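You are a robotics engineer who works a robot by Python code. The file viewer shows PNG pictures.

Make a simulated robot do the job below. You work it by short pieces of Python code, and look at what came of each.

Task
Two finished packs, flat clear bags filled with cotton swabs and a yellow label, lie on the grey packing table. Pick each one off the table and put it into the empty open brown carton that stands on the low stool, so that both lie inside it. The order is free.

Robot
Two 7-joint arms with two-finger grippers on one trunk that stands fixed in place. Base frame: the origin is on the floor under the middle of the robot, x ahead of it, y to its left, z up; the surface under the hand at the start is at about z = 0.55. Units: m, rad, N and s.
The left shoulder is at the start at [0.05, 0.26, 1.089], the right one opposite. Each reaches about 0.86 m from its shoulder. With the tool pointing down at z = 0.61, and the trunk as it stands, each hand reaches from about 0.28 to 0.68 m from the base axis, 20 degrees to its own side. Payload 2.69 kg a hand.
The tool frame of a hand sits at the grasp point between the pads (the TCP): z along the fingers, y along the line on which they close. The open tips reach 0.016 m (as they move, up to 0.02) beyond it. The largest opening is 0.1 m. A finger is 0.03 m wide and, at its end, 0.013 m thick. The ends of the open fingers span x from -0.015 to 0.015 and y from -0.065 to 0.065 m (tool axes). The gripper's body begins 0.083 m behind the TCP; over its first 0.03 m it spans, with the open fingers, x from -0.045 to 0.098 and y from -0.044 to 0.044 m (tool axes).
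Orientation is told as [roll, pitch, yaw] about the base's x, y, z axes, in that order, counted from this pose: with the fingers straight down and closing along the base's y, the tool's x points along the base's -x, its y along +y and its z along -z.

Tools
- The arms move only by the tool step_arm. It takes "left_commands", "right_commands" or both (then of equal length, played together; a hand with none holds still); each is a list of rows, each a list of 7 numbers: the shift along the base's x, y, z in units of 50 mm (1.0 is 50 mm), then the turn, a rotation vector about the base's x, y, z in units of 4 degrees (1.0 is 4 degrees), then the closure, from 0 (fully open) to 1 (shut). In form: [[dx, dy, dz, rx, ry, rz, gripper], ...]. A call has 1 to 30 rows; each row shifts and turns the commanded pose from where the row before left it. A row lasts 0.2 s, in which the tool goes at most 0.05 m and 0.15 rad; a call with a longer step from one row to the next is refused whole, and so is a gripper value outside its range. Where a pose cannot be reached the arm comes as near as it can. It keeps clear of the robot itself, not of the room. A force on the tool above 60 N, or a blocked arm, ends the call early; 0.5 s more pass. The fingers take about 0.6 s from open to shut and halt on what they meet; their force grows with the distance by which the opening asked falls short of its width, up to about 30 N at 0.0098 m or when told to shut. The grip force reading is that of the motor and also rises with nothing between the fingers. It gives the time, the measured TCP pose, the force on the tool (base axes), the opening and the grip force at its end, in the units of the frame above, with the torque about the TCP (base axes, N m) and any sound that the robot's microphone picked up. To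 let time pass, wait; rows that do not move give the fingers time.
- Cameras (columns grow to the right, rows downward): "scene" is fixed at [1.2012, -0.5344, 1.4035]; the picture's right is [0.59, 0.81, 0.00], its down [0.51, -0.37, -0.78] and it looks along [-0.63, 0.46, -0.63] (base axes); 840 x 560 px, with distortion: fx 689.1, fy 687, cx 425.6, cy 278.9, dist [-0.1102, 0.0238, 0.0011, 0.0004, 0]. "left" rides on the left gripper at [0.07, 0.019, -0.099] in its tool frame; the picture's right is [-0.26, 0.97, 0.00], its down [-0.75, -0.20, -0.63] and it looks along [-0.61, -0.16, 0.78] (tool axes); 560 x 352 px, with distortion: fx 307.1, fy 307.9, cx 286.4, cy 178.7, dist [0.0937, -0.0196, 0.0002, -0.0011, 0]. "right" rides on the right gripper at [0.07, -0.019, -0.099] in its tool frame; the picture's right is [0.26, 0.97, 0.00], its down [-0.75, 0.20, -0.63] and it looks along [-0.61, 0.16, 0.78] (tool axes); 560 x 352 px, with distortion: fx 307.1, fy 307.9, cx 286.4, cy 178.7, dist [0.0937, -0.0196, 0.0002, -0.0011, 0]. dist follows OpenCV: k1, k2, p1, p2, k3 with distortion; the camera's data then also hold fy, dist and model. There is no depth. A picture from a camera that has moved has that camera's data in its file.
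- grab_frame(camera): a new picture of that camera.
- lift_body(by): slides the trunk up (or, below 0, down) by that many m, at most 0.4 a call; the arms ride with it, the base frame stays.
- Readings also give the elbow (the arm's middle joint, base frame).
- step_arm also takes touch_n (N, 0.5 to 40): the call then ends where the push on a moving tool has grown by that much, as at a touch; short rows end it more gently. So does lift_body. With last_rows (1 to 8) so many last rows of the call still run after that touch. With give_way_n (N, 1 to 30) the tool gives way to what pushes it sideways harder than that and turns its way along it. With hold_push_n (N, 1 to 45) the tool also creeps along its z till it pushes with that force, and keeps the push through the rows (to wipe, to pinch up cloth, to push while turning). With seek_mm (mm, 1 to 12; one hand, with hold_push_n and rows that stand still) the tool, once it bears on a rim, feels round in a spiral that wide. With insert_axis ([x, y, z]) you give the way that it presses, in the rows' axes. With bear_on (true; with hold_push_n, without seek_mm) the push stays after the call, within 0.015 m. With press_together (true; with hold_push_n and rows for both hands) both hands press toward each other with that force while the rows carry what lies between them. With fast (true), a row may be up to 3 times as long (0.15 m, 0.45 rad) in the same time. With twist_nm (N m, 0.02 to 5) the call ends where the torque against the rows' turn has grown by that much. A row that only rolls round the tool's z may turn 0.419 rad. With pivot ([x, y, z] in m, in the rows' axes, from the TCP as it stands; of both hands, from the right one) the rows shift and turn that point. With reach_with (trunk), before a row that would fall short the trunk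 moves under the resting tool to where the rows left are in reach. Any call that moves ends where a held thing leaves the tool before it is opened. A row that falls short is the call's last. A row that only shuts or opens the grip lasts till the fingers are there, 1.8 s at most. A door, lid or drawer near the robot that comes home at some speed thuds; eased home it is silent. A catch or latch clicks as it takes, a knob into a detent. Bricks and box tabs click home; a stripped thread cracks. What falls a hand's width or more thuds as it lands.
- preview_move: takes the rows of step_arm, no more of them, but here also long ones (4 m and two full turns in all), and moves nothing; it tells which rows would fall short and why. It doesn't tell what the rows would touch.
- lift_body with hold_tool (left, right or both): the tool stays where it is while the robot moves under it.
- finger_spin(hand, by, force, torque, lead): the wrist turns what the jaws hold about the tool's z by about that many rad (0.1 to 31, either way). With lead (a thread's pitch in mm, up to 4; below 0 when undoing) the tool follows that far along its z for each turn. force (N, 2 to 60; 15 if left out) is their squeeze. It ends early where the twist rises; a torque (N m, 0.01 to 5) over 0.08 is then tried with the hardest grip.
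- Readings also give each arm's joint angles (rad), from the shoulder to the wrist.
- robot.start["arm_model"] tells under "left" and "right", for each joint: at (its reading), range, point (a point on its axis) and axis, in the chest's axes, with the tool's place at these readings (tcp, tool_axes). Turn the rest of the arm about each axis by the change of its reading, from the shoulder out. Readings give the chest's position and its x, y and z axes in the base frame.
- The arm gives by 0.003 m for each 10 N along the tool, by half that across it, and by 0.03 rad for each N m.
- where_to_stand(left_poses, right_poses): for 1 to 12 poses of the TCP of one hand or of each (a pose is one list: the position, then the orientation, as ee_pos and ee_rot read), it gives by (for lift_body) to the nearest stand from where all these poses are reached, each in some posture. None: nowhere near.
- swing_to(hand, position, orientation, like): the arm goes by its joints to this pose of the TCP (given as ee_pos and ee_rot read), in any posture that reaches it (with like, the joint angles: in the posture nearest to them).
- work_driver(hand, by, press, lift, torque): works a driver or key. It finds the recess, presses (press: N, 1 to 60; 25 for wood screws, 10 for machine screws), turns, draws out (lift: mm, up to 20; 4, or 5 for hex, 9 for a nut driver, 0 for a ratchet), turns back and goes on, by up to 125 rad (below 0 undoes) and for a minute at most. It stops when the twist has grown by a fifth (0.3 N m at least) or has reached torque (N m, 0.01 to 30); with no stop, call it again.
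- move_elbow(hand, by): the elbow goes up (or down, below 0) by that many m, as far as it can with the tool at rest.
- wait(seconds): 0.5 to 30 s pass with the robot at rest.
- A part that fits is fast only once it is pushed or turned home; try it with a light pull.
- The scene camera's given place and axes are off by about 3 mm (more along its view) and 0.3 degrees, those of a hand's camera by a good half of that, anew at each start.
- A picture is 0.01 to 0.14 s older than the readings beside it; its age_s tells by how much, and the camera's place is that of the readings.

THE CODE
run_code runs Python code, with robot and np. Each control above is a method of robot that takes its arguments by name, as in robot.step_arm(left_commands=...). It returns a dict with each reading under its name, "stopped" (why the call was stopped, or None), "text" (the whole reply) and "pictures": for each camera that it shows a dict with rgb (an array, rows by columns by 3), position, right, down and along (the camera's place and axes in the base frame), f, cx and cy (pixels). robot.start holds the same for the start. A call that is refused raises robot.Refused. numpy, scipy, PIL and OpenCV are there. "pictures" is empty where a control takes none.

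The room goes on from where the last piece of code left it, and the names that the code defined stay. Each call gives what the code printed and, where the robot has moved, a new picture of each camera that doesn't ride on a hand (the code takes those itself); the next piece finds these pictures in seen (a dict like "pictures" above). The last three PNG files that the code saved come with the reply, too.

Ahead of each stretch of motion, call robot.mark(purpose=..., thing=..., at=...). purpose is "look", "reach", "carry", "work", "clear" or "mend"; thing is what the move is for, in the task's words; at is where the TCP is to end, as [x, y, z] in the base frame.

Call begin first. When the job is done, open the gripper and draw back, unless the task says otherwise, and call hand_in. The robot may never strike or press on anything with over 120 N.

Request:
begin()

```text
The code runs in /workdir/runs/start0.
time_s: 0.0
left_ee_pos: [0.5936, 0.165, 0.773]
left_ee_rot: [0.001, 0.0, 0.002]
left_wrist_force: [-0.3, 0.4, -0.4]
left_wrist_torque: [-0.01, -0.02, -0.01]
left_finger_gap: 0.1001
left_grip_force: 0.1
left_joint angles: [1.065, 0.321, -1.0, 1.173, 0.974, -1.709, 0.668]
left_elbow: [0.331, 0.349, 0.946]
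right_ee_pos: [0.5483, -0.28, 0.8237]
right_ee_rot: [0.001, -0.001, -0.001]
right_wrist_force: [-0.2, -0.1, -0.3]
right_wrist_torque: [0.01, 0.03, 0.01]
right_finger_gap: 0.0996
right_grip_force: 0.1
right_joint angles: [1.323, 0.766, -1.382, 1.497, -1.749, 1.573, -2.426]
right_elbow: [0.2979, -0.4717, 1.0283]
trunk travel left (down, up): [-0.147, 0.175]
chest position: [-0.0004, -0.001, 1.0898]
chest axes: [[1.0, 0.0004, 0.0], [-0.0004, 1.0, 0.0], [0.0, 0.0, 1.0]]
at 0 s; pictures: scene
```

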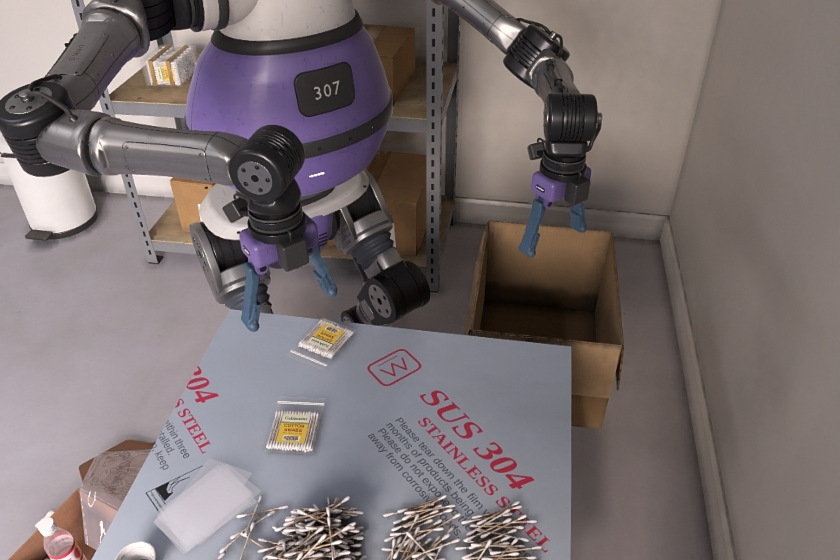

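```python
from PIL import Image
import cv2
print(robot.start.keys())
P={}
for c in ['scene','left','right']:
    r=robot.grab_frame(camera=c)
    p=r['pictures'][c]; P[c]=p
    print(c,{k:v for k,v in p.items() if k!='rgb'})
    im=Image.fromarray(p['rgb'].astype('uint8'))
    im.resize((im.width*2,im.height*2),Image.LANCZOS).save(f'{c}0.png')
print(robot.start['arm_model'])
```

```text
dict_keys(['stopped', 'text', 'time_s', 'left_ee_pos', 'left_ee_rot', 'left_wrist_force', 'left_wrist_torque', 'left_finger_gap', 'left_grip_force', 'left_joint angles', 'left_elbow', 'right_ee_pos', 'right_ee_rot', 'right_wrist_force', 'right_wrist_torque', 'right_finger_gap', 'right_grip_force', 'right_joint angles', 'right_elbow', 'trunk travel left (down, up)', 'chest position', 'chest axes', 'pictures', 'arm_model'])
scene {'position': array([ 1.2012, -0.5344,  1.4035]), 'right': array([0.5885, 0.8085, 0.    ]), 'down': array([ 0.5083, -0.37  , -0.7776]), 'along': array([-0.6287,  0.4577, -0.6287]), 'f': 689.1, 'cx': 425.6, 'cy': 278.9, 'fy': 687.0, 'dist': array([-0.1102,  0.0238,  0.0011,  0.0004,  0.    ]), 'model': 'radial', 'age_s': 0.047}
left {'position': array([0.524 , 0.1819, 0.8717]), 'right': array([ 2.544e-01,  9.671e-01, -4.000e-04]), 'down': array([ 0.7517, -0.1975,  0.6292]), 'along': array([ 0.6084, -0.1604, -0.7772]), 'f': 307.1, 'cx': 286.4, 'cy': 178.7, 'fy': 307.9, 'dist': array([ 0.0937, -0.0196,  0.0002, -0.0011,  0.    ]), 'model': 'radial', 'age_s': 0.049}
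right {'position': array([ 0.4792, -0.2991,  0.9229]), 'right': array([-2.581e-01,  9.661e-01, -3.000e-04]), 'down': array([0.7512, 0.2009, 0.6288]), 'along': array([ 0.6076,  0.1621, -0.7776]), 'f': 307.1, 'cx': 286.4, 'cy': 178.7, 'fy': 307.9, 'dist': array([ 0.0937, -0.0196,  0.0002, -0.0011,  0.    ]), 'model': 'radial', 'age_s': 0.03}
{'left': {'at': [1.0643, 0.32201, -1.00007, 1.17234, 0.9732, -1.70938, 0.66829], 'range': [[-1.15192, 2.96706], [-0.40143, 2.56563], [-2.56563, 2.56563], [0.03491, 2.51327], [-2.86234, 2.86234], [-2.00713, 2.00713], [-3.00197, 3.00197]], 'point': [[0.05, 0.1914, 0.0], [0.05, 0.26, 0.0], [0.1321, 0.2913, -0.0456], [0.3336, 0.3485, -0.145], [0.4248, 0.2977, -0.142], [0.5941, 0.1644, -0.1121], [0.594, 0.1644, -0.1671]], 'axis': [[0.0, -1.0, 0.0], [0.4852, 0.0, 0.8744], [-0.8295, -0.3165, 0.4602], [-0.2587, -0.5125, -0.8188], [-0.778, 0.6129, -0.1378], [-0.6188, -0.7855, 0.0001], [0.0003, -0.0001, 1.0]], 'slides': [False, False, False, False, False, False, False], 'tcp': [0.594, 0.1644, -0.3171], 'tool_axes': [[-1.0, -0.0009, 0.0003], [-0.0009, 1.0, 0.0001], [-0.0003, 0.0001, -1.0]]}, 'right': {'at': [1.32366, 0.76585, -1.38317, 1.49784, -1.74865, 1.57219, -2.42653], 'range': [[-1.15192, 2.96706], [-0.40143, 2.56563], [-2.56563, 2.56563], [0.03491, 2.51327], [-2.86234, 2.86234], [-2.00713, 2.00713], [-3.00197, 3.00197]], 'point': [[0.05, -0.1914, 0.0], [0.05, -0.26, 0.0], [0.1192, -0.3286, -0.0175], [0.2948, -0.4746, -0.0579], [0.385, -0.4223, -0.0613], [0.5493, -0.2796, -0.061], [0.5492, -0.2796, -0.116]], 'axis': [[0.0, -1.0, 0.0], [-0.2447, 0.0, -0.9696], [0.6989, -0.6931, -0.1764], [0.115, -0.1345, 0.9842], [0.7549, 0.6558, 0.0014], [-0.6558, 0.7549, 0.0001], [-0.0001, 0.0001, -1.0]], 'slides': [False, False, False, False, False, False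, False], 'tcp': [0.5492, -0.2796, -0.266], 'tool_axes': [[-1.0, -0.0001, 0.0001], [-0.0001, 1.0, 0.0001], [-0.0001, 0.0001, -1.0]]}}
at 0 s; pictures: scene0.png, left0.png, right0.png
```

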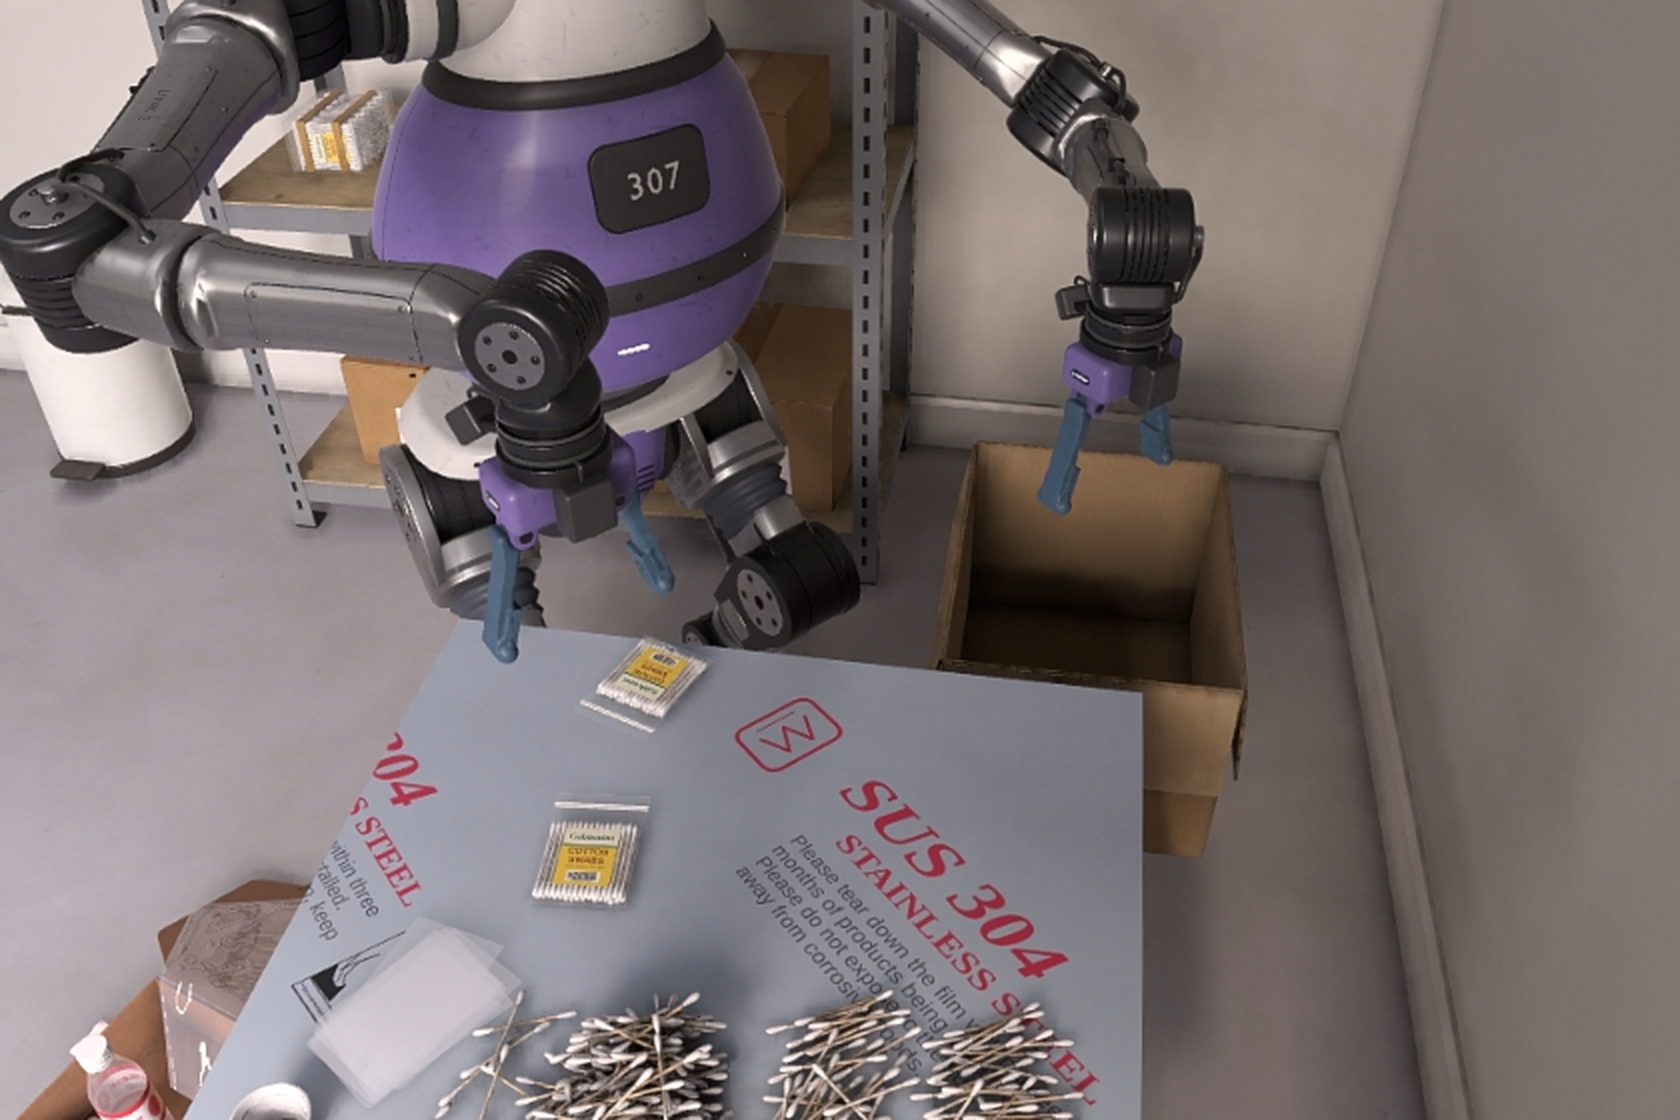

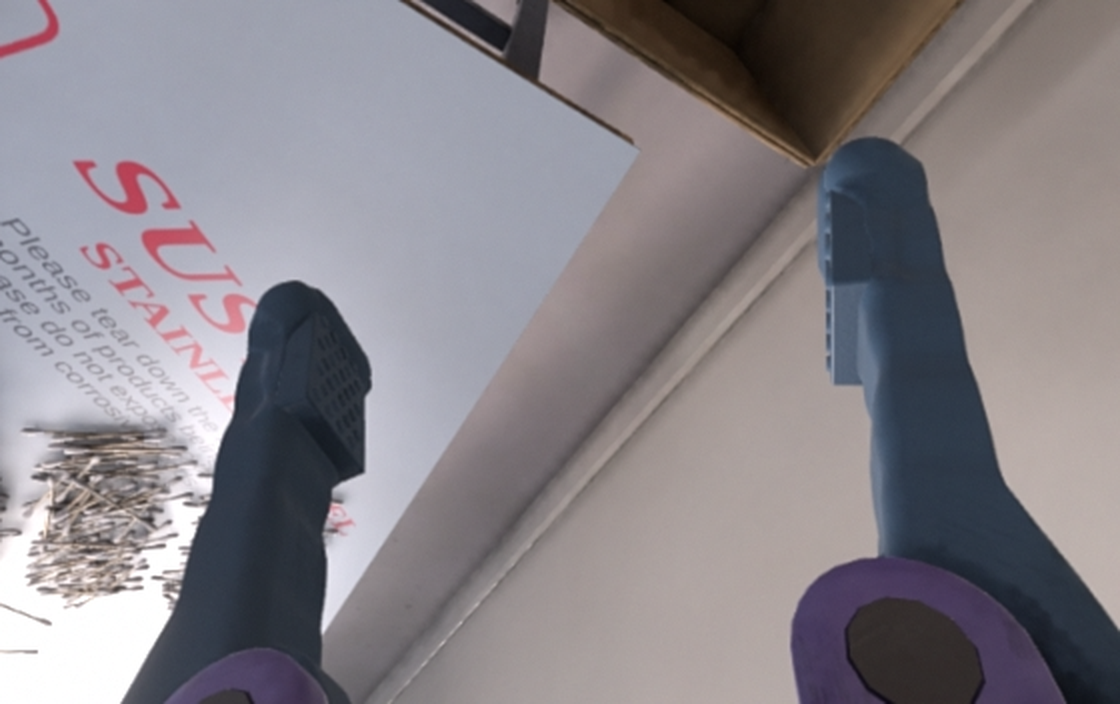

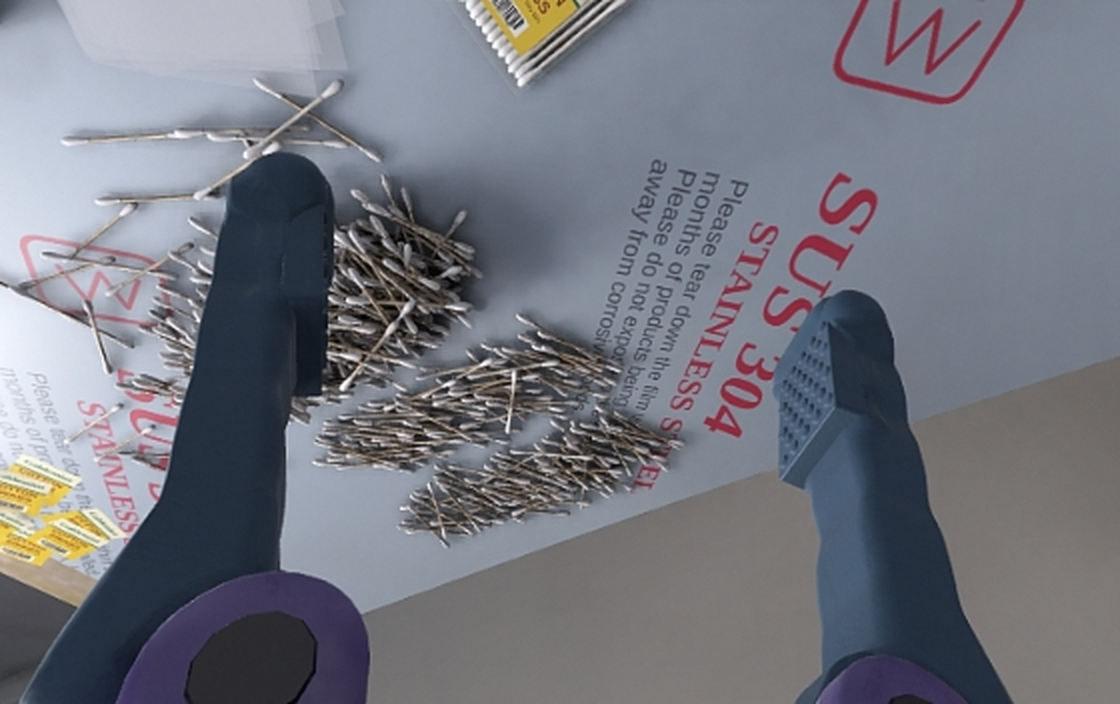

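```python
def ray(p,u,v):
    K=np.array([[p['f'],0,p['cx']],[0,p.get('fy',p['f']),p['cy']],[0,0,1]])
    x,y=cv2.undistortPointsIter(np.array([[[u,v]]],float),K,np.array(p['dist']),None,None,(cv2.TERM_CRITERIA_COUNT|cv2.TERM_CRITERIA_EPS,50,1e-9))[0,0]
    d=x*np.array(p['right'])+y*np.array(p['down'])+np.array(p['along'])
    return np.array(p['position']),d/np.linalg.norm(d)
def onz(p,u,v,z):
    o,d=ray(p,u,v); return o+d*(z-o[2])/d[2]
def proj(p,X):
    X=np.atleast_2d(X)-p['position']
    c=np.stack([X@p['right'],X@p['down'],X@p['along']],1)
    K=np.array([[p['f'],0,p['cx']],[0,p.get('fy',p['f']),p['cy']],[0,0,1]])
    return cv2.projectPoints(c,np.zeros(3),np.zeros(3),K,np.array(p['dist']))[0][:,0]
def tri(obs):
    A=np.zeros((3,3));b=np.zeros(3);R=[]
    for p,u,v in obs:
        o,d=ray(p,u,v);M=np.eye(3)-np.outer(d,d);A+=M;b+=M@o;R.append((o,M))
    X=np.linalg.solve(A,b)
    return X,[np.linalg.norm(M@(X-o)) for o,M in R]
def h(u,v,s=2): return ((u+.5)/s-.5,(v+.5)/s-.5)
def crop(p,x0,y0,x1,y1,s,name):
    im=Image.fromarray(p['rgb'].astype('uint8')).crop((x0,y0,x1,y1))
    im.resize((im.width*s,im.height*s),Image.BICUBIC).save(name)
np.set_printoptions(precision=4,suppress=True)
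S,L,Rr=P['scene'],P['left'],P['right']
print('table corner',tri([(S,*h(1142,692)),(L,*h(639,150))]))
print('carton corner',tri([(S,*h(1247,688)),(L,*h(812,165))]))
print('pack corner',tri([(S,*h(623,904)),(Rr,*h(521,84))]))
crop(S,270,300,370,380,10,'a.png');crop(S,245,385,345,465,10,'b.png');crop(S,440,200,660,440,5,'c.png')
```

```text
table corner (array([0.6499, 0.1846, 0.5485]), [np.float64(0.00013248283516503848), np.float64(0.0001324828351651921)])
carton corner (array([0.6919, 0.2781, 0.5312]), [np.float64(0.0021296794041022584), np.float64(0.0021296794041023746)])
pack corner (array([ 0.5852, -0.3004,  0.5531]), [np.float64(0.0009665852173767348), np.float64(0.0009665852173767478)])
at 0 s; pictures: a.png, b.png, c.png
```

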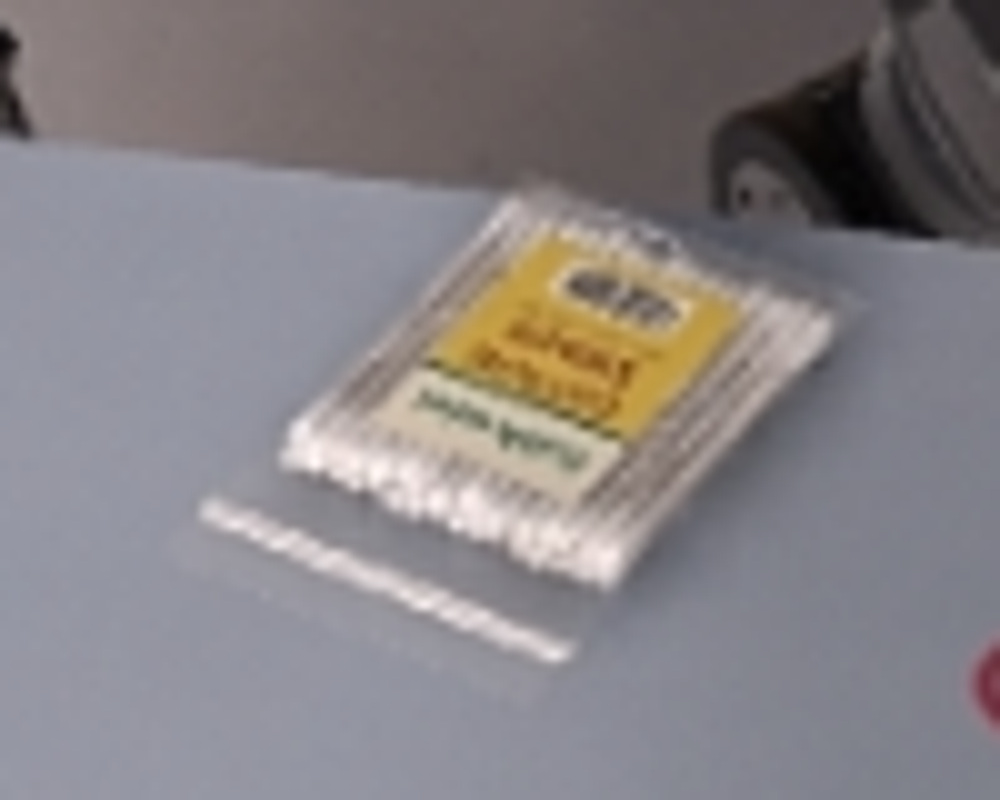

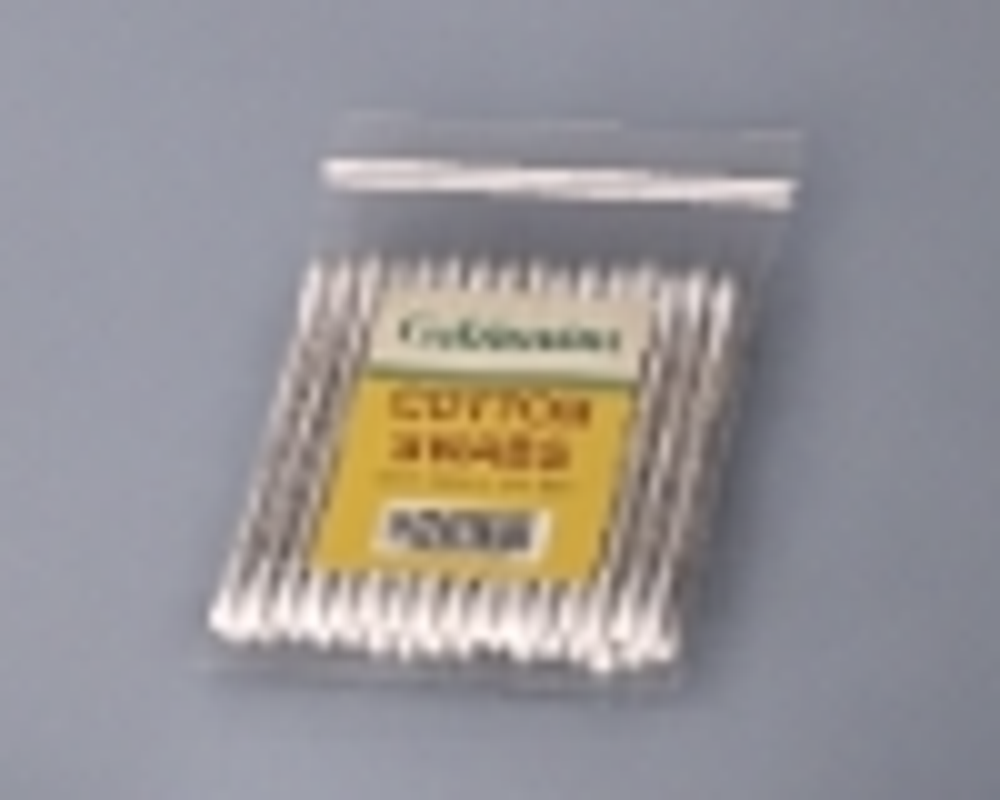

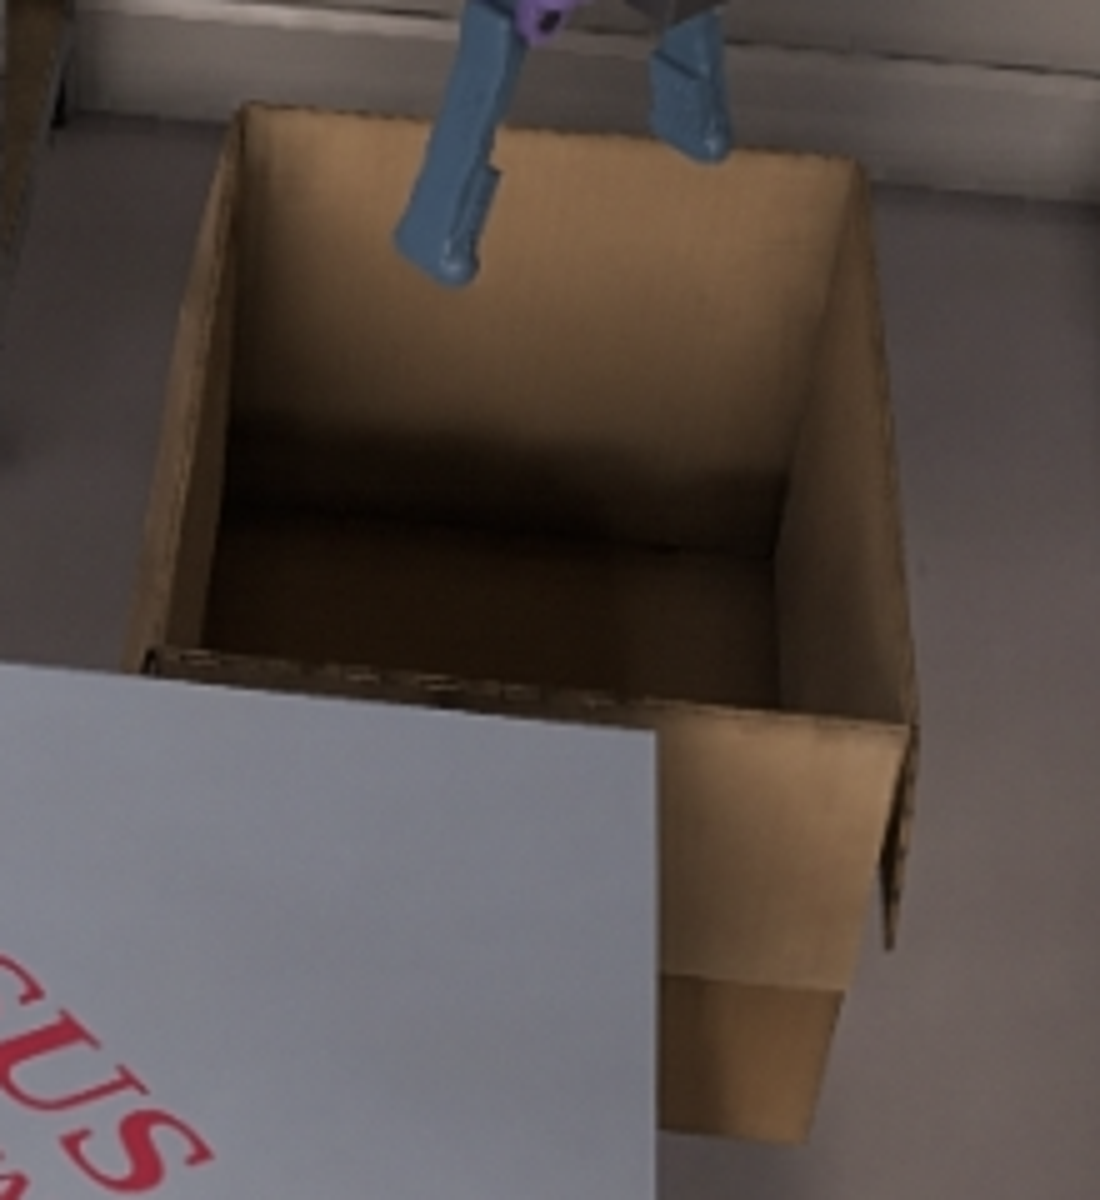

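```python
def cp(u,v,x0,y0,s): return (x0+(u+.5)/s-.5,y0+(v+.5)/s-.5)
zt=0.5485
print('A (near robot) swabs')
A=[onz(S,*cp(u,v,270,300,10),zt+0.005) for u,v in [(515,195),(838,312),(612,588),(275,455)]]
for a in A: print(a)
print('A zip',[onz(S,*cp(u,v,270,300,10),zt+0.003) for u,v in [(200,505),(575,657)]])
print('A label',[onz(S,*cp(u,v,270,300,10),zt+0.012) for u,v in [(545,232),(745,298),(575,502),(368,422)]])
B=[onz(S,*cp(u,v,245,385,10),zt+0.005) for u,v in [(305,260),(745,280),(680,665),(205,635)]]
print('B');
for b in B: print(b)
print('B zip',[onz(S,*cp(u,v,245,385,10),zt+0.003) for u,v in [(322,170),(797,192)]])
print('B label',[onz(S,*cp(u,v,245,385,10),zt+0.012) for u,v in [(380,285),(655,297),(592,588),(303,572)]])
for Q in (A,B):
    Q=np.array(Q);print(Q.mean(0),[ (round(np.linalg.norm(Q[(i+1)%4]-Q[i]),4), round(np.degrees(np.arctan2(*(Q[(i+1)%4]-Q[i])[[1,0]])),1)) for i in range(4)])
print('table',[onz(S,*h(u,v),zt) for u,v in [(460,620),(1142,692),(1142,1100),(190,1110)]])
for z in (0.50,0.531,0.56):
    C=np.array([onz(S,*cp(u,v,440,200,5),z) for u,v in [(245,103),(862,160),(912,722),(155,650)]])
    print(z,C,C.mean(0),[ (round(np.linalg.norm(C[(i+1)%4]-C[i]),4), round(np.degrees(np.arctan2(*(C[(i+1)%4]-C[i])[[1,0]])),1)) for i in range(4)])
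C=np.array([onz(S,*cp(u,v,440,200,5),0.531) for u,v in [(245,103),(862,160),(912,722),(155,650)]])
for z in (0.2,0.22,0.24,0.26,0.28,0.3): print(z,onz(S,*cp(775,553,440,200,5),z),onz(S,*cp(808,1143,440,200,5),z),onz(L,*h(738,48),z))
```

```text
A (near robot) swabs
[ 0.3333 -0.1398  0.5535]
[ 0.3949 -0.1081  0.5535]
[ 0.4315 -0.176   0.5535]
[ 0.3681 -0.2079  0.5535]
A zip [array([ 0.3696, -0.2238,  0.5515]), array([ 0.4403, -0.1886,  0.5515])]
A label [array([ 0.3524, -0.1436,  0.5605]), array([ 0.3887, -0.1232,  0.5605]), array([ 0.4159, -0.1737,  0.5605]), array([ 0.3772, -0.1934,  0.5605])]
B
[ 0.4808 -0.3075  0.5535]
[ 0.5255 -0.252   0.5535]
[ 0.5857 -0.2973  0.5535]
[ 0.5388 -0.3538  0.5535]
B zip [array([ 0.4636, -0.2961,  0.5515]), array([ 0.5127, -0.2354,  0.5515])]
B label [array([ 0.4983, -0.302 ,  0.5605]), array([ 0.5258, -0.2676,  0.5605]), array([ 0.5704, -0.3031,  0.5605]), array([ 0.5422, -0.3377,  0.5605])]
[ 0.382  -0.158   0.5535] [(np.float64(0.0694), np.float64(27.2)), (np.float64(0.0771), np.float64(-61.7)), (np.float64(0.0709), np.float64(-153.3)), (np.float64(0.0765), np.float64(117.1))]
[ 0.5327 -0.3027  0.5535] [(np.float64(0.0713), np.float64(51.2)), (np.float64(0.0753), np.float64(-36.9)), (np.float64(0.0734), np.float64(-129.7)), (np.float64(0.0742), np.float64(141.4))]
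table [array([ 0.2037, -0.2652,  0.5485]), array([0.65  , 0.1847, 0.5485]), array([ 0.931 , -0.0961,  0.5485]), array([ 0.5642, -0.6264,  0.5485])]
0.5 [[0.2074 0.3712 0.5   ]
 [0.4095 0.5725 0.5   ]
 [0.6732 0.3073 0.5   ]
 [0.4734 0.1019 0.5   ]] [0.4409 0.3382 0.5   ] [(np.float64(0.2853), np.float64(44.9)), (np.float64(0.3739), np.float64(-45.2)), (np.float64(0.2866), np.float64(-134.2)), (np.float64(0.3785), np.float64(134.7))]
0.531 [[0.2415 0.3401 0.531 ]
 [0.4367 0.5345 0.531 ]
 [0.6913 0.2784 0.531 ]
 [0.4984 0.0801 0.531 ]] [0.467  0.3083 0.531 ] [(np.float64(0.2755), np.float64(44.9)), (np.float64(0.3611), np.float64(-45.2)), (np.float64(0.2768), np.float64(-134.2)), (np.float64(0.3655), np.float64(134.7))]
0.56 [[0.2734 0.3111 0.56  ]
 [0.4621 0.499  0.56  ]
 [0.7083 0.2514 0.56  ]
 [0.5217 0.0596 0.56  ]] [0.4914 0.2803 0.56  ] [(np.float64(0.2663), np.float64(44.9)), (np.float64(0.3491), np.float64(-45.2)), (np.float64(0.2676), np.float64(-134.2)), (np.float64(0.3534), np.float64(134.7))]
0.2 [0.3675 0.6257 0.2   ] [0.6514 0.3458 0.2   ] [0.7135 0.2991 0.2   ]
0.22 [0.3814 0.6064 0.22  ] [0.6605 0.3312 0.22  ] [0.7078 0.2956 0.22  ]
0.24 [0.3953 0.5871 0.24  ] [0.6696 0.3166 0.24  ] [0.7022 0.2921 0.24  ]
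0.26 [0.4091 0.5678 0.26  ] [0.6788 0.3019 0.26  ] [0.6966 0.2886 0.26  ]
0.28 [0.423  0.5485 0.28  ] [0.6879 0.2873 0.28  ] [0.6909 0.2851 0.28  ]
0.3 [0.4368 0.5293 0.3   ] [0.6971 0.2727 0.3   ] [0.6853 0.2816 0.3   ]
at 0 s; pictures: none, as the robot has not moved
```

```python
from scipy.spatial.transform import Rotation as Ro
def eul(yaw,tilt=0):
    # tilt>0: fingers lean toward the hand's forward direction
    return (Ro.from_euler('z',yaw,degrees=True)*Ro.from_euler('y',-tilt,degrees=True)).as_euler('xyz').tolist()
def wts(**k):
    try:
        r=robot.where_to_stand(**k);return r['text']
    except robot.Refused as e: return 'REF '+str(e)
print('L A',wts(left_poses=[[0.382,-0.158,0.566]+eul(27)]))
for t in (0,20,30,40,50,60):
    for yaw in (-39,141):
        pass
    # closing axis = base y turned by yaw; width dir of B is 51 deg -> yaw=-39
    print('L B',t,wts(left_poses=[[0.533,-0.303,0.566]+eul(-39,t)]),'|',wts(left_poses=[[0.533,-0.303,0.566]+eul(141,-t)]))
print('L A',wts(left_poses=[[0.382,-0.158,0.566]+eul(-63)]))
print('L box',wts(left_poses=[[0.42,0.355,0.31]+eul(-45),[0.51,0.265,0.31]+eul(-45)]))
for z in (0.31,0.36,0.40,0.44,0.48):
    print('R box',z,wts(right_poses=[[0.49,0.21,z]+eul(45,20)]))
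```

```text
L A by: -0.1
L B 0 by: None | by: None
L B 20 by: None | by: None
L B 30 by: None | by: None
L B 40 by: None | by: None
L B 50 by: None | by: None
L B 60 by: None | by: None
L A by: -0.1
L box by: None
R box 0.31 by: None
R box 0.36 by: None
R box 0.4 by: None
R box 0.44 by: None
R box 0.48 by: None
at 0 s; pictures: scene
```

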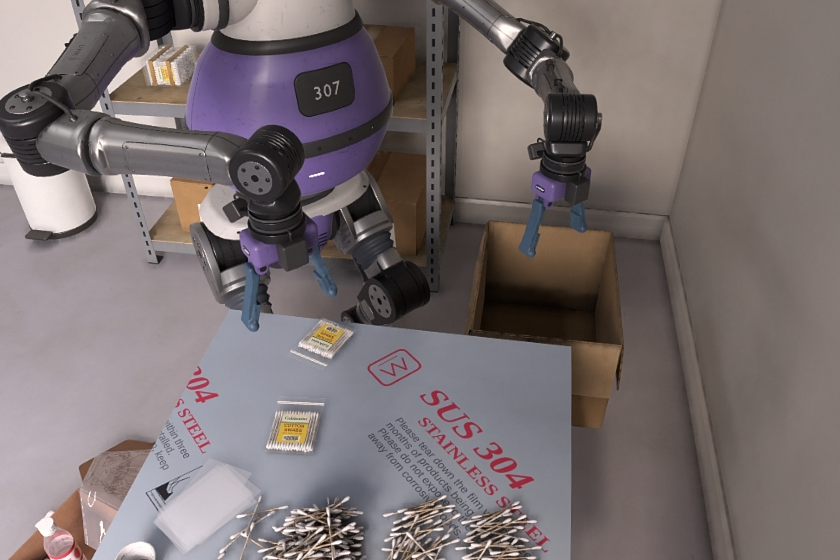

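```python
for xy in [(0.38,0.36),(0.40,0.37),(0.42,0.355),(0.44,0.32),(0.467,0.308),(0.49,0.26),(0.51,0.265)]:
    print(xy,[(z,t,wts(left_poses=[[*xy,z]+eul(-45,t)])) for z in (0.31,0.34) for t in (0,15)])
for z in (0.5,0.54,0.58):
    print('R box',z,[wts(right_poses=[[0.45,0.23,z]+eul(45,t)]) for t in (0,20,40)])
print('R B',wts(right_poses=[[0.533,-0.303,0.566]+eul(-39)]))
```

```text
(0.38, 0.36) [(0.31, 0, 'by: -0.1'), (0.31, 15, 'by: -0.1'), (0.34, 0, 'by: -0.1'), (0.34, 15, 'by: -0.1')]
(0.4, 0.37) [(0.31, 0, 'by: -0.1'), (0.31, 15, 'by: -0.1'), (0.34, 0, 'by: -0.1'), (0.34, 15, 'by: -0.1')]
(0.42, 0.355) [(0.31, 0, 'by: -0.1'), (0.31, 15, 'by: -0.1'), (0.34, 0, 'by: -0.1'), (0.34, 15, 'by: -0.1')]
(0.44, 0.32) [(0.31, 0, 'by: -0.1'), (0.31, 15, 'by: -0.1'), (0.34, 0, 'by: -0.1'), (0.34, 15, 'by: -0.1')]
(0.467, 0.308) [(0.31, 0, 'by: None'), (0.31, 15, 'by: None'), (0.34, 0, 'by: -0.1'), (0.34, 15, 'by: -0.1')]
(0.49, 0.26) [(0.31, 0, 'by: None'), (0.31, 15, 'by: None'), (0.34, 0, 'by: None'), (0.34, 15, 'by: -0.1')]
(0.51, 0.265) [(0.31, 0, 'by: None'), (0.31, 15, 'by: None'), (0.34, 0, 'by: None'), (0.34, 15, 'by: None')]
R box 0.5 ['by: None', 'by: None', 'by: None']
R box 0.54 ['by: None', 'by: None', 'by: -0.1']
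R box 0.58 ['by: None', 'by: -0.1', 'by: -0.1']
R B by: -0.1
at 0 s; pictures: scene
```

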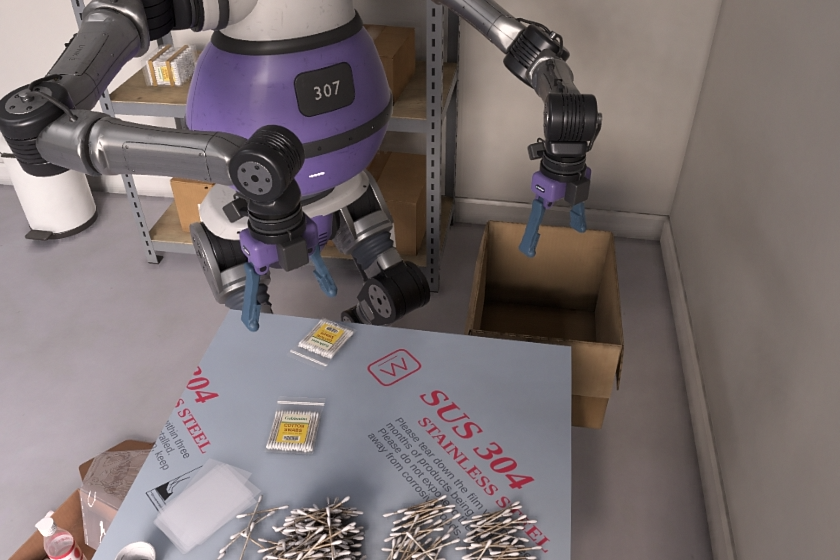

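```python
r=robot.where_to_stand(left_poses=[[0.44,0.32,0.31]+eul(-45)]);print({k:v for k,v in r.items() if k!='pictures'})
AM=robot.start['arm_model']
def fk(side,q,chest):
    m=AM[side];Rm=np.eye(3);t=np.zeros(3);pts=[]
    for i in range(7):
        a=np.array(m['axis'][i]);a=a/np.linalg.norm(a);p=np.array(m['point'][i])
        pts.append(Rm@p+t+chest)
        Ri=Ro.from_rotvec(a*(q[i]-m['at'][i])).as_matrix()
        t=Rm@(p-Ri@p)+t;Rm=Rm@Ri
    return np.array(pts),Rm@np.array(m['tcp'])+t+chest,Rm@np.array(m['tool_axes']).T
for q4 in (0.035,0.1,0.2,0.3,0.5,0.8):
    q=list(AM['left']['at']);q[3]=q4
    pts,t,_=fk('left',q,np.zeros(3));print(q4,np.linalg.norm(pts[5]-pts[1]))
o,d=ray(S,*h(760,603))
for y in (0.0,0.05,0.1,0.15): print('knee',o+d*(y-o[1])/d[1])
def rows_to(p0,R0,p1,R1,n,g):
    dp=(np.array(p1)-np.array(p0))/n/0.05
    rv=np.degrees((R1*R0.inv()).as_rotvec())/n/4
    return [[*dp,*rv,g]]*n
def RR(yaw,tilt=0): return Ro.from_euler('z',yaw,degrees=True)*Ro.from_euler('y',-tilt,degrees=True)
st=robot.start
r=robot.preview_move(right_commands=rows_to(st['right_ee_pos'],RR(0),[0.533,-0.303,0.566],RR(-39),8,0));print({k:v for k,v in r.items() if k!='pictures'})
r=robot.preview_move(left_commands=rows_to(st['left_ee_pos'],RR(0),[0.382,-0.158,0.566],RR(-63),10,0));print(r['text'])
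crop(S,160,140,460,340,4,'a.png')
```

```text
{'stopped': None, 'text': 'by: -0.1', 'by': -0.1}
0.035 0.6506333346393981
0.1 0.6512210749007508
0.2 0.6507825838692787
0.3 0.6487178529031539
0.5 0.6397343834731326
0.8 0.6143227206184277
knee [0.3129 0.     0.5115]
knee [0.2298 0.05   0.4281]
knee [0.1466 0.1    0.3446]
knee [0.0635 0.15   0.2612]
{'stopped': None, 'text': 'every row is in reach', 'every row is in reach': ''}
left hand would fall short: row 10 (row 10: the arm would meet the robot's body; short by 0.011 m and 0.035 rad; the last pose is in reach with the trunk moved by -0.05 m; with reach_with the robot looks for a place from which the rows are in reach)
at 0 s; pictures: scene, a.png
```

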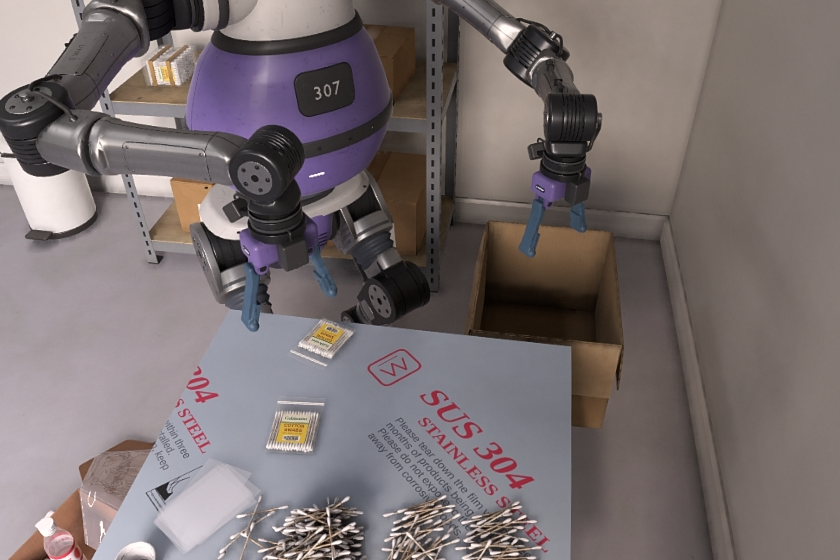

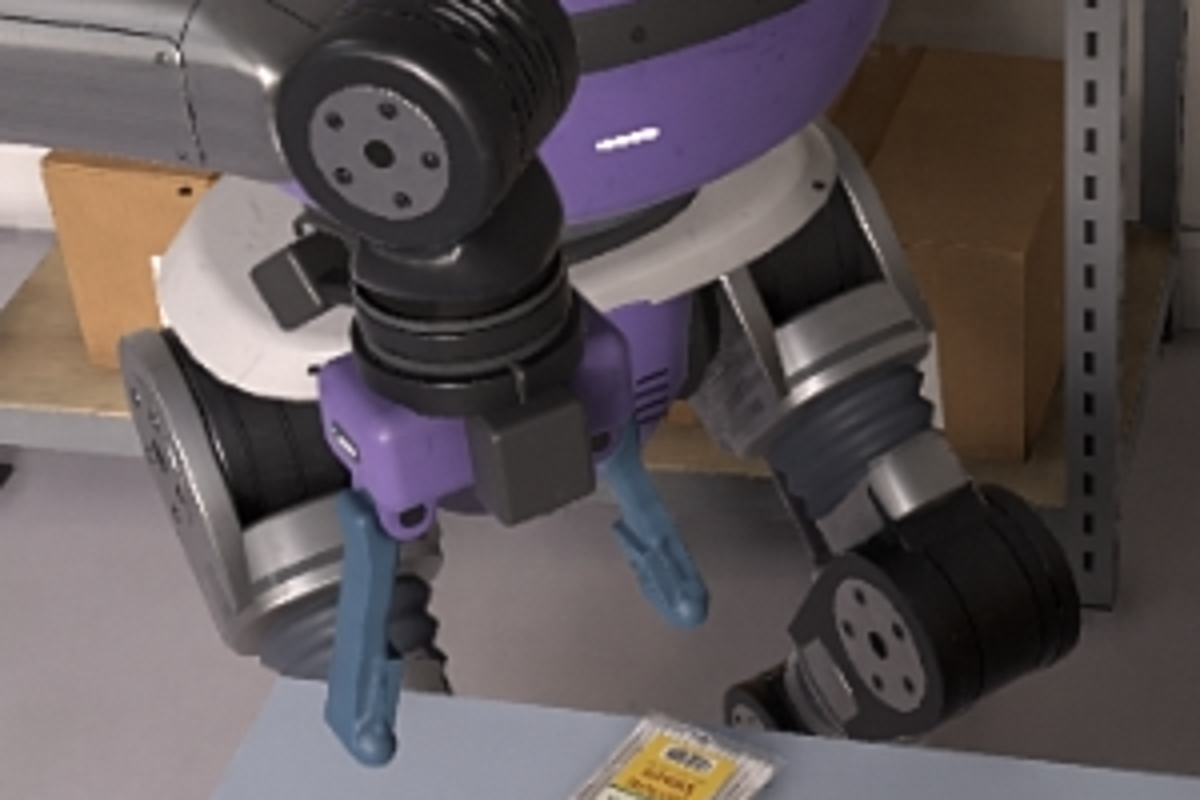

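```python
def show(r):
    print({k:r[k] for k in r if k not in('pictures','text','chest axes')})
def snap(c,name=None,s=2):
    p=robot.grab_frame(camera=c)['pictures'][c]
    im=Image.fromarray(p['rgb'].astype('uint8'))
    im.resize((im.width*s,im.height*s),Image.LANCZOS).save(name or f'{c}.png');return p
robot.mark(purpose='reach',thing='far pack of cotton swabs',at=[0.533,-0.303,0.568])
r=robot.lift_body(by=-0.125);show(r);cur=r
R1=snap('right');L1=snap('left')
```

```text
{'stopped': None, 'time_s': 2.1, 'left_ee_pos': [0.5936, 0.1651, 0.648], 'left_ee_rot': [0.001, 0.0, 0.002], 'left_wrist_force': [0.3, -0.1, 0.5], 'left_wrist_torque': [0.01, 0.0, -0.03], 'left_finger_gap': 0.1001, 'left_grip_force': 0.0, 'left_joint angles': [1.065, 0.323, -1.002, 1.175, 0.974, -1.709, 0.67], 'left_elbow': [0.3341, 0.352, 0.82], 'right_ee_pos': [0.5495, -0.28, 0.6986], 'right_ee_rot': [0.001, -0.001, -0.001], 'right_wrist_force': [-0.4, 0.0, -0.9], 'right_wrist_torque': [0.02, -0.02, 0.0], 'right_finger_gap': 0.0996, 'right_grip_force': 0.1, 'right_joint angles': [1.326, 0.766, -1.384, 1.499, -1.747, 1.573, -2.426], 'right_elbow': [0.2939, -0.4754, 0.905], 'trunk travel left (down, up)': [-0.022, 0.3], 'chest position': [0.0003, -0.0008, 0.9641]}
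at 2 s; pictures: scene, right.png, left.png
```

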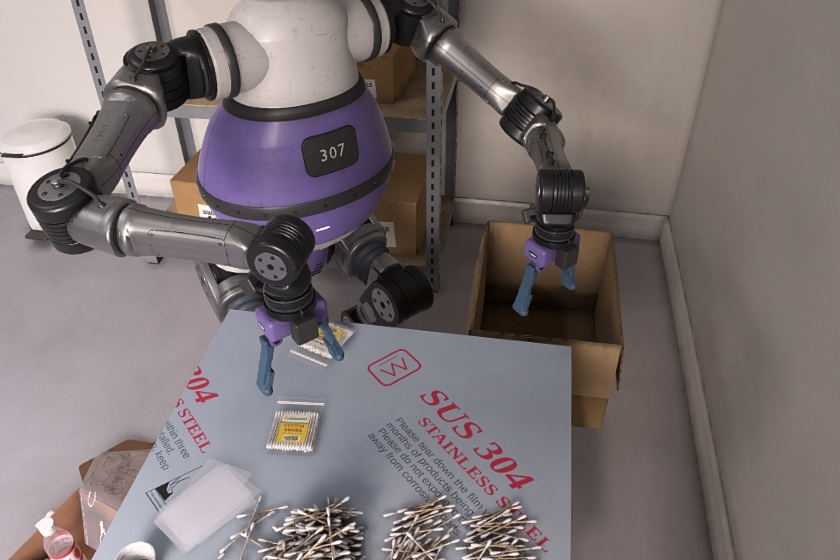

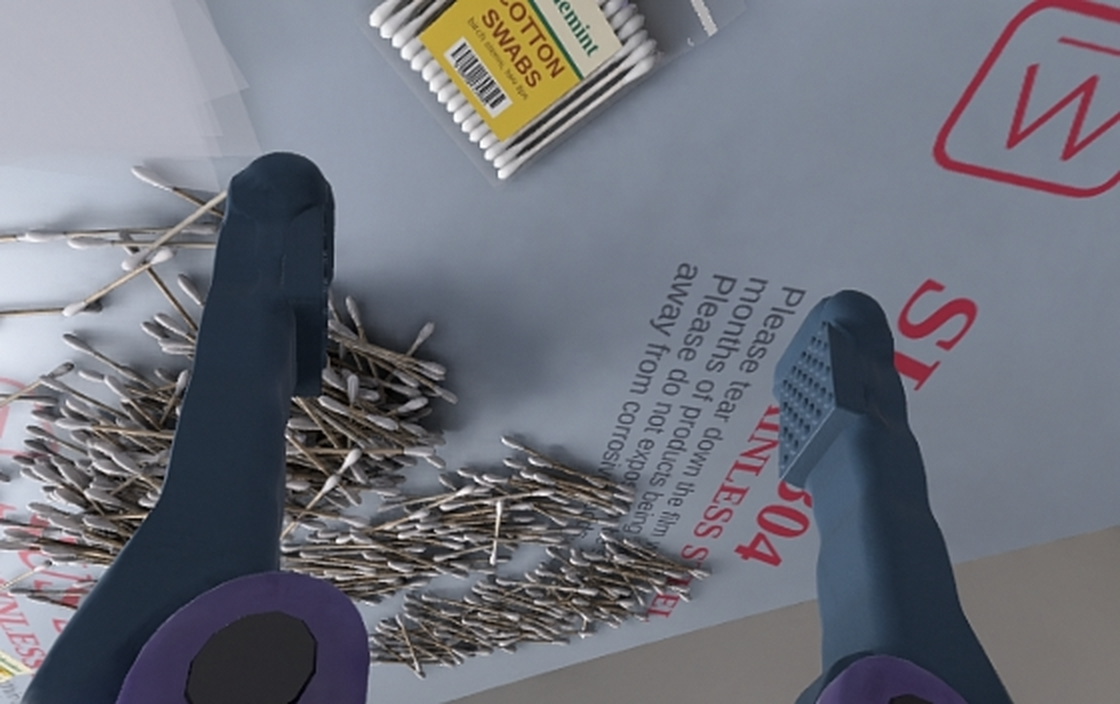

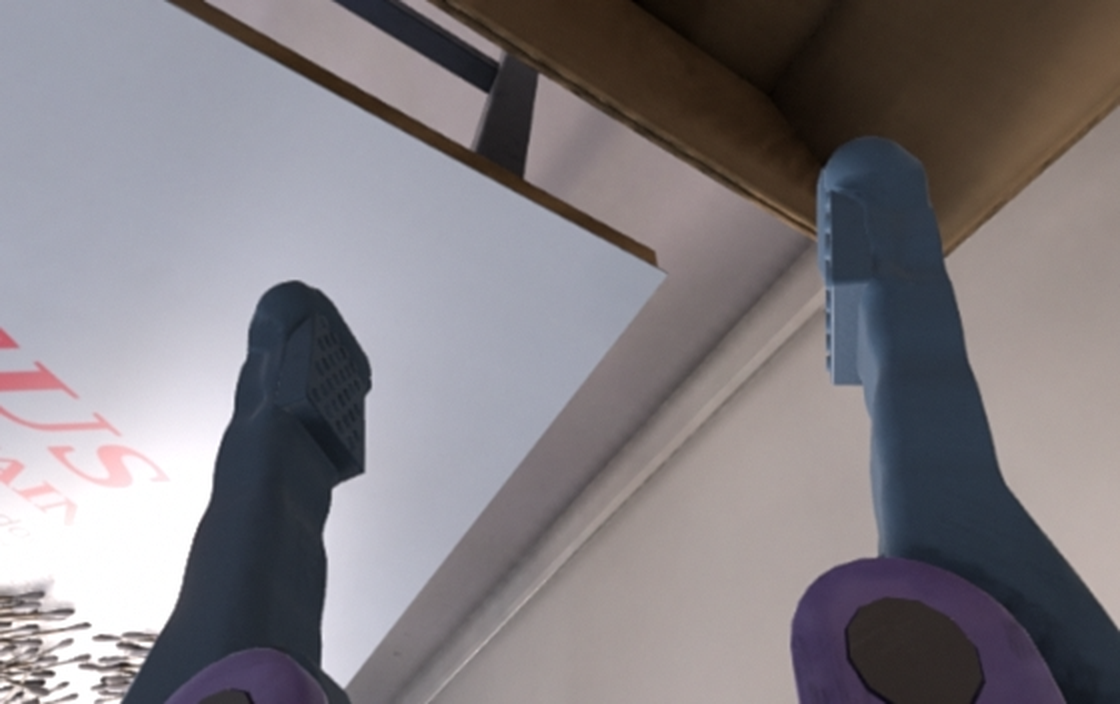

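```python
print('table corner',tri([(S,*h(1142,692)),(L,*h(639,150)),(L1,*h(667,272))]), tri([(L,*h(639,150)),(L1,*h(667,272))]))
print('label corner',tri([(S,*cp(592,588,245,385,10)),(Rr,*h(521,56)),(R1,*h(503,142))]))
print('label corner2',tri([(S,*cp(303,572,245,385,10)),(R1,*h(419,36))]))
print('label green',tri([(S,*cp(637,388,245,385,10)),(R1,*h(583,78))]))
print('W tips',tri([(Rr,*h(887,60)),(R1,*h(1010,146))]),tri([(Rr,*h(928,73)),(R1,*h(1065,158))]))
print('bag corners',[onz(R1,*h(u,v),0.553) for u,v in [(497,190),(358,25),(717,32),(657,45),(500,178),(370,22)]])
print('floor corner',tri([(L,*h(738,48)),(L1,*h(771,95))]))
def pose(r,side): return np.array(r[side+'_ee_pos']),Ro.from_euler('xyz',r[side+'_ee_rot'])
from scipy.interpolate import PchipInterpolator
def path_rows(p0,R0,wps,R1_,g0,g1=None,vmax=0.04,n=None,rot_span=(0,1)):
    pts=np.array([p0]+list(wps),float)
    s=np.r_[0,np.cumsum(np.linalg.norm(np.diff(pts,axis=0),axis=1))]
    f=PchipInterpolator(s/s[-1],pts)
    ss=np.linspace(0,1,400);X=f(ss);al=np.r_[0,np.cumsum(np.linalg.norm(np.diff(X,axis=0),axis=1))]
    rv=(R1_*R0.inv()).as_rotvec()
    if n is None:
        n=int(np.ceil(max(al[-1]/vmax,np.linalg.norm(rv)/0.125/(rot_span[1]-rot_span[0]))))+2
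    w=np.ones(n)
    if n>=4: w[0]=w[-1]=0.35;w[1]=w[-2]=0.75
    t=np.r_[0,np.cumsum(w)]/w.sum()
    Pp=f(np.interp(t*al[-1],al,ss))
    tr=np.clip((t-rot_span[0])/(rot_span[1]-rot_span[0]),0,1)
    if g1 is None:g1=g0
    return [[*map(float,(Pp[i+1]-Pp[i])/0.05),*map(float,np.degrees(rv*(tr[i+1]-tr[i]))/4),float(g0+(g1-g0)*t[i+1])] for i in range(n)]
```

```text
table corner (array([0.65  , 0.1851, 0.5485]), [np.float64(0.0002919362349951346), np.float64(0.0005682741030991652), np.float64(0.0008512977761138997)]) (array([0.6486, 0.1851, 0.5516]), [np.float64(0.0006306982830356428), np.float64(0.0006306982830356216)])
label corner (array([ 0.5692, -0.3032,  0.5589]), [np.float64(0.000517750858401964), np.float64(0.0009710075716969854), np.float64(0.0006899237532276189)])
label corner2 (array([ 0.5409, -0.3373,  0.5588]), [np.float64(6.4747317484972e-07), np.float64(6.47473174823089e-07)])
label green (array([ 0.5387, -0.2786,  0.5586]), [np.float64(0.0004092993745765292), np.float64(0.0004092993745766194)])
W tips (array([ 0.524 , -0.1112,  0.5533]), [np.float64(0.00013943152907481253), np.float64(0.00013943152907474333)]) (array([ 0.5251, -0.0819,  0.5461]), [np.float64(0.0006058072292326239), np.float64(0.0006058072292322938)])
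bag corners [array([ 0.5909, -0.3018,  0.553 ]), array([ 0.5449, -0.3589,  0.553 ]), array([ 0.5139, -0.2367,  0.553 ]), array([ 0.5229, -0.2558,  0.553 ]), array([ 0.5855, -0.3015,  0.553 ]), array([ 0.5428, -0.3549,  0.553 ])]
floor corner (array([0.6818, 0.278 , 0.3144]), [np.float64(0.0012897774671645152), np.float64(0.0012897774671644707)])
at 2 s; pictures: none, as the robot has not moved
```

```python
p,Rc=pose(cur,'right')
rows=path_rows(p,Rc,[[0.533,-0.3035,0.60]],RR(-39),0.0)
print(robot.preview_move(right_commands=rows)['text'])
cur=robot.step_arm(right_commands=rows);show(cur)
R2=snap('right')
```

```text
every row is in reach
{'stopped': None, 'time_s': 4.1, 'left_ee_pos': [0.5953, 0.165, 0.6473], 'left_ee_rot': [0.001, 0.0, 0.002], 'left_wrist_force': [-1.1, -0.2, 0.8], 'left_wrist_torque': [-0.03, 0.03, 0.01], 'left_finger_gap': 0.1001, 'left_grip_force': 0.0, 'left_joint angles': [1.065, 0.323, -1.002, 1.173, 0.974, -1.709, 0.668], 'left_elbow': [0.3341, 0.352, 0.82], 'right_ee_pos': [0.5331, -0.3031, 0.5996], 'right_ee_rot': [-0.002, -0.002, -0.681], 'right_wrist_force': [1.0, 0.5, -0.6], 'right_wrist_torque': [0.03, 0.0, 0.0], 'right_finger_gap': 0.0996, 'right_grip_force': 0.0, 'right_joint angles': [1.14, 0.794, -1.401, 1.464, -1.859, 1.401, -1.791], 'right_elbow': [0.2738, -0.48, 0.8658], "right joints allow a turn about the tool's z of": [4.887, -1.222], 'trunk travel left (down, up)': [-0.022, 0.3], 'chest position': [0.0003, -0.0008, 0.9641]}
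at 4 s; pictures: scene, right.png
```

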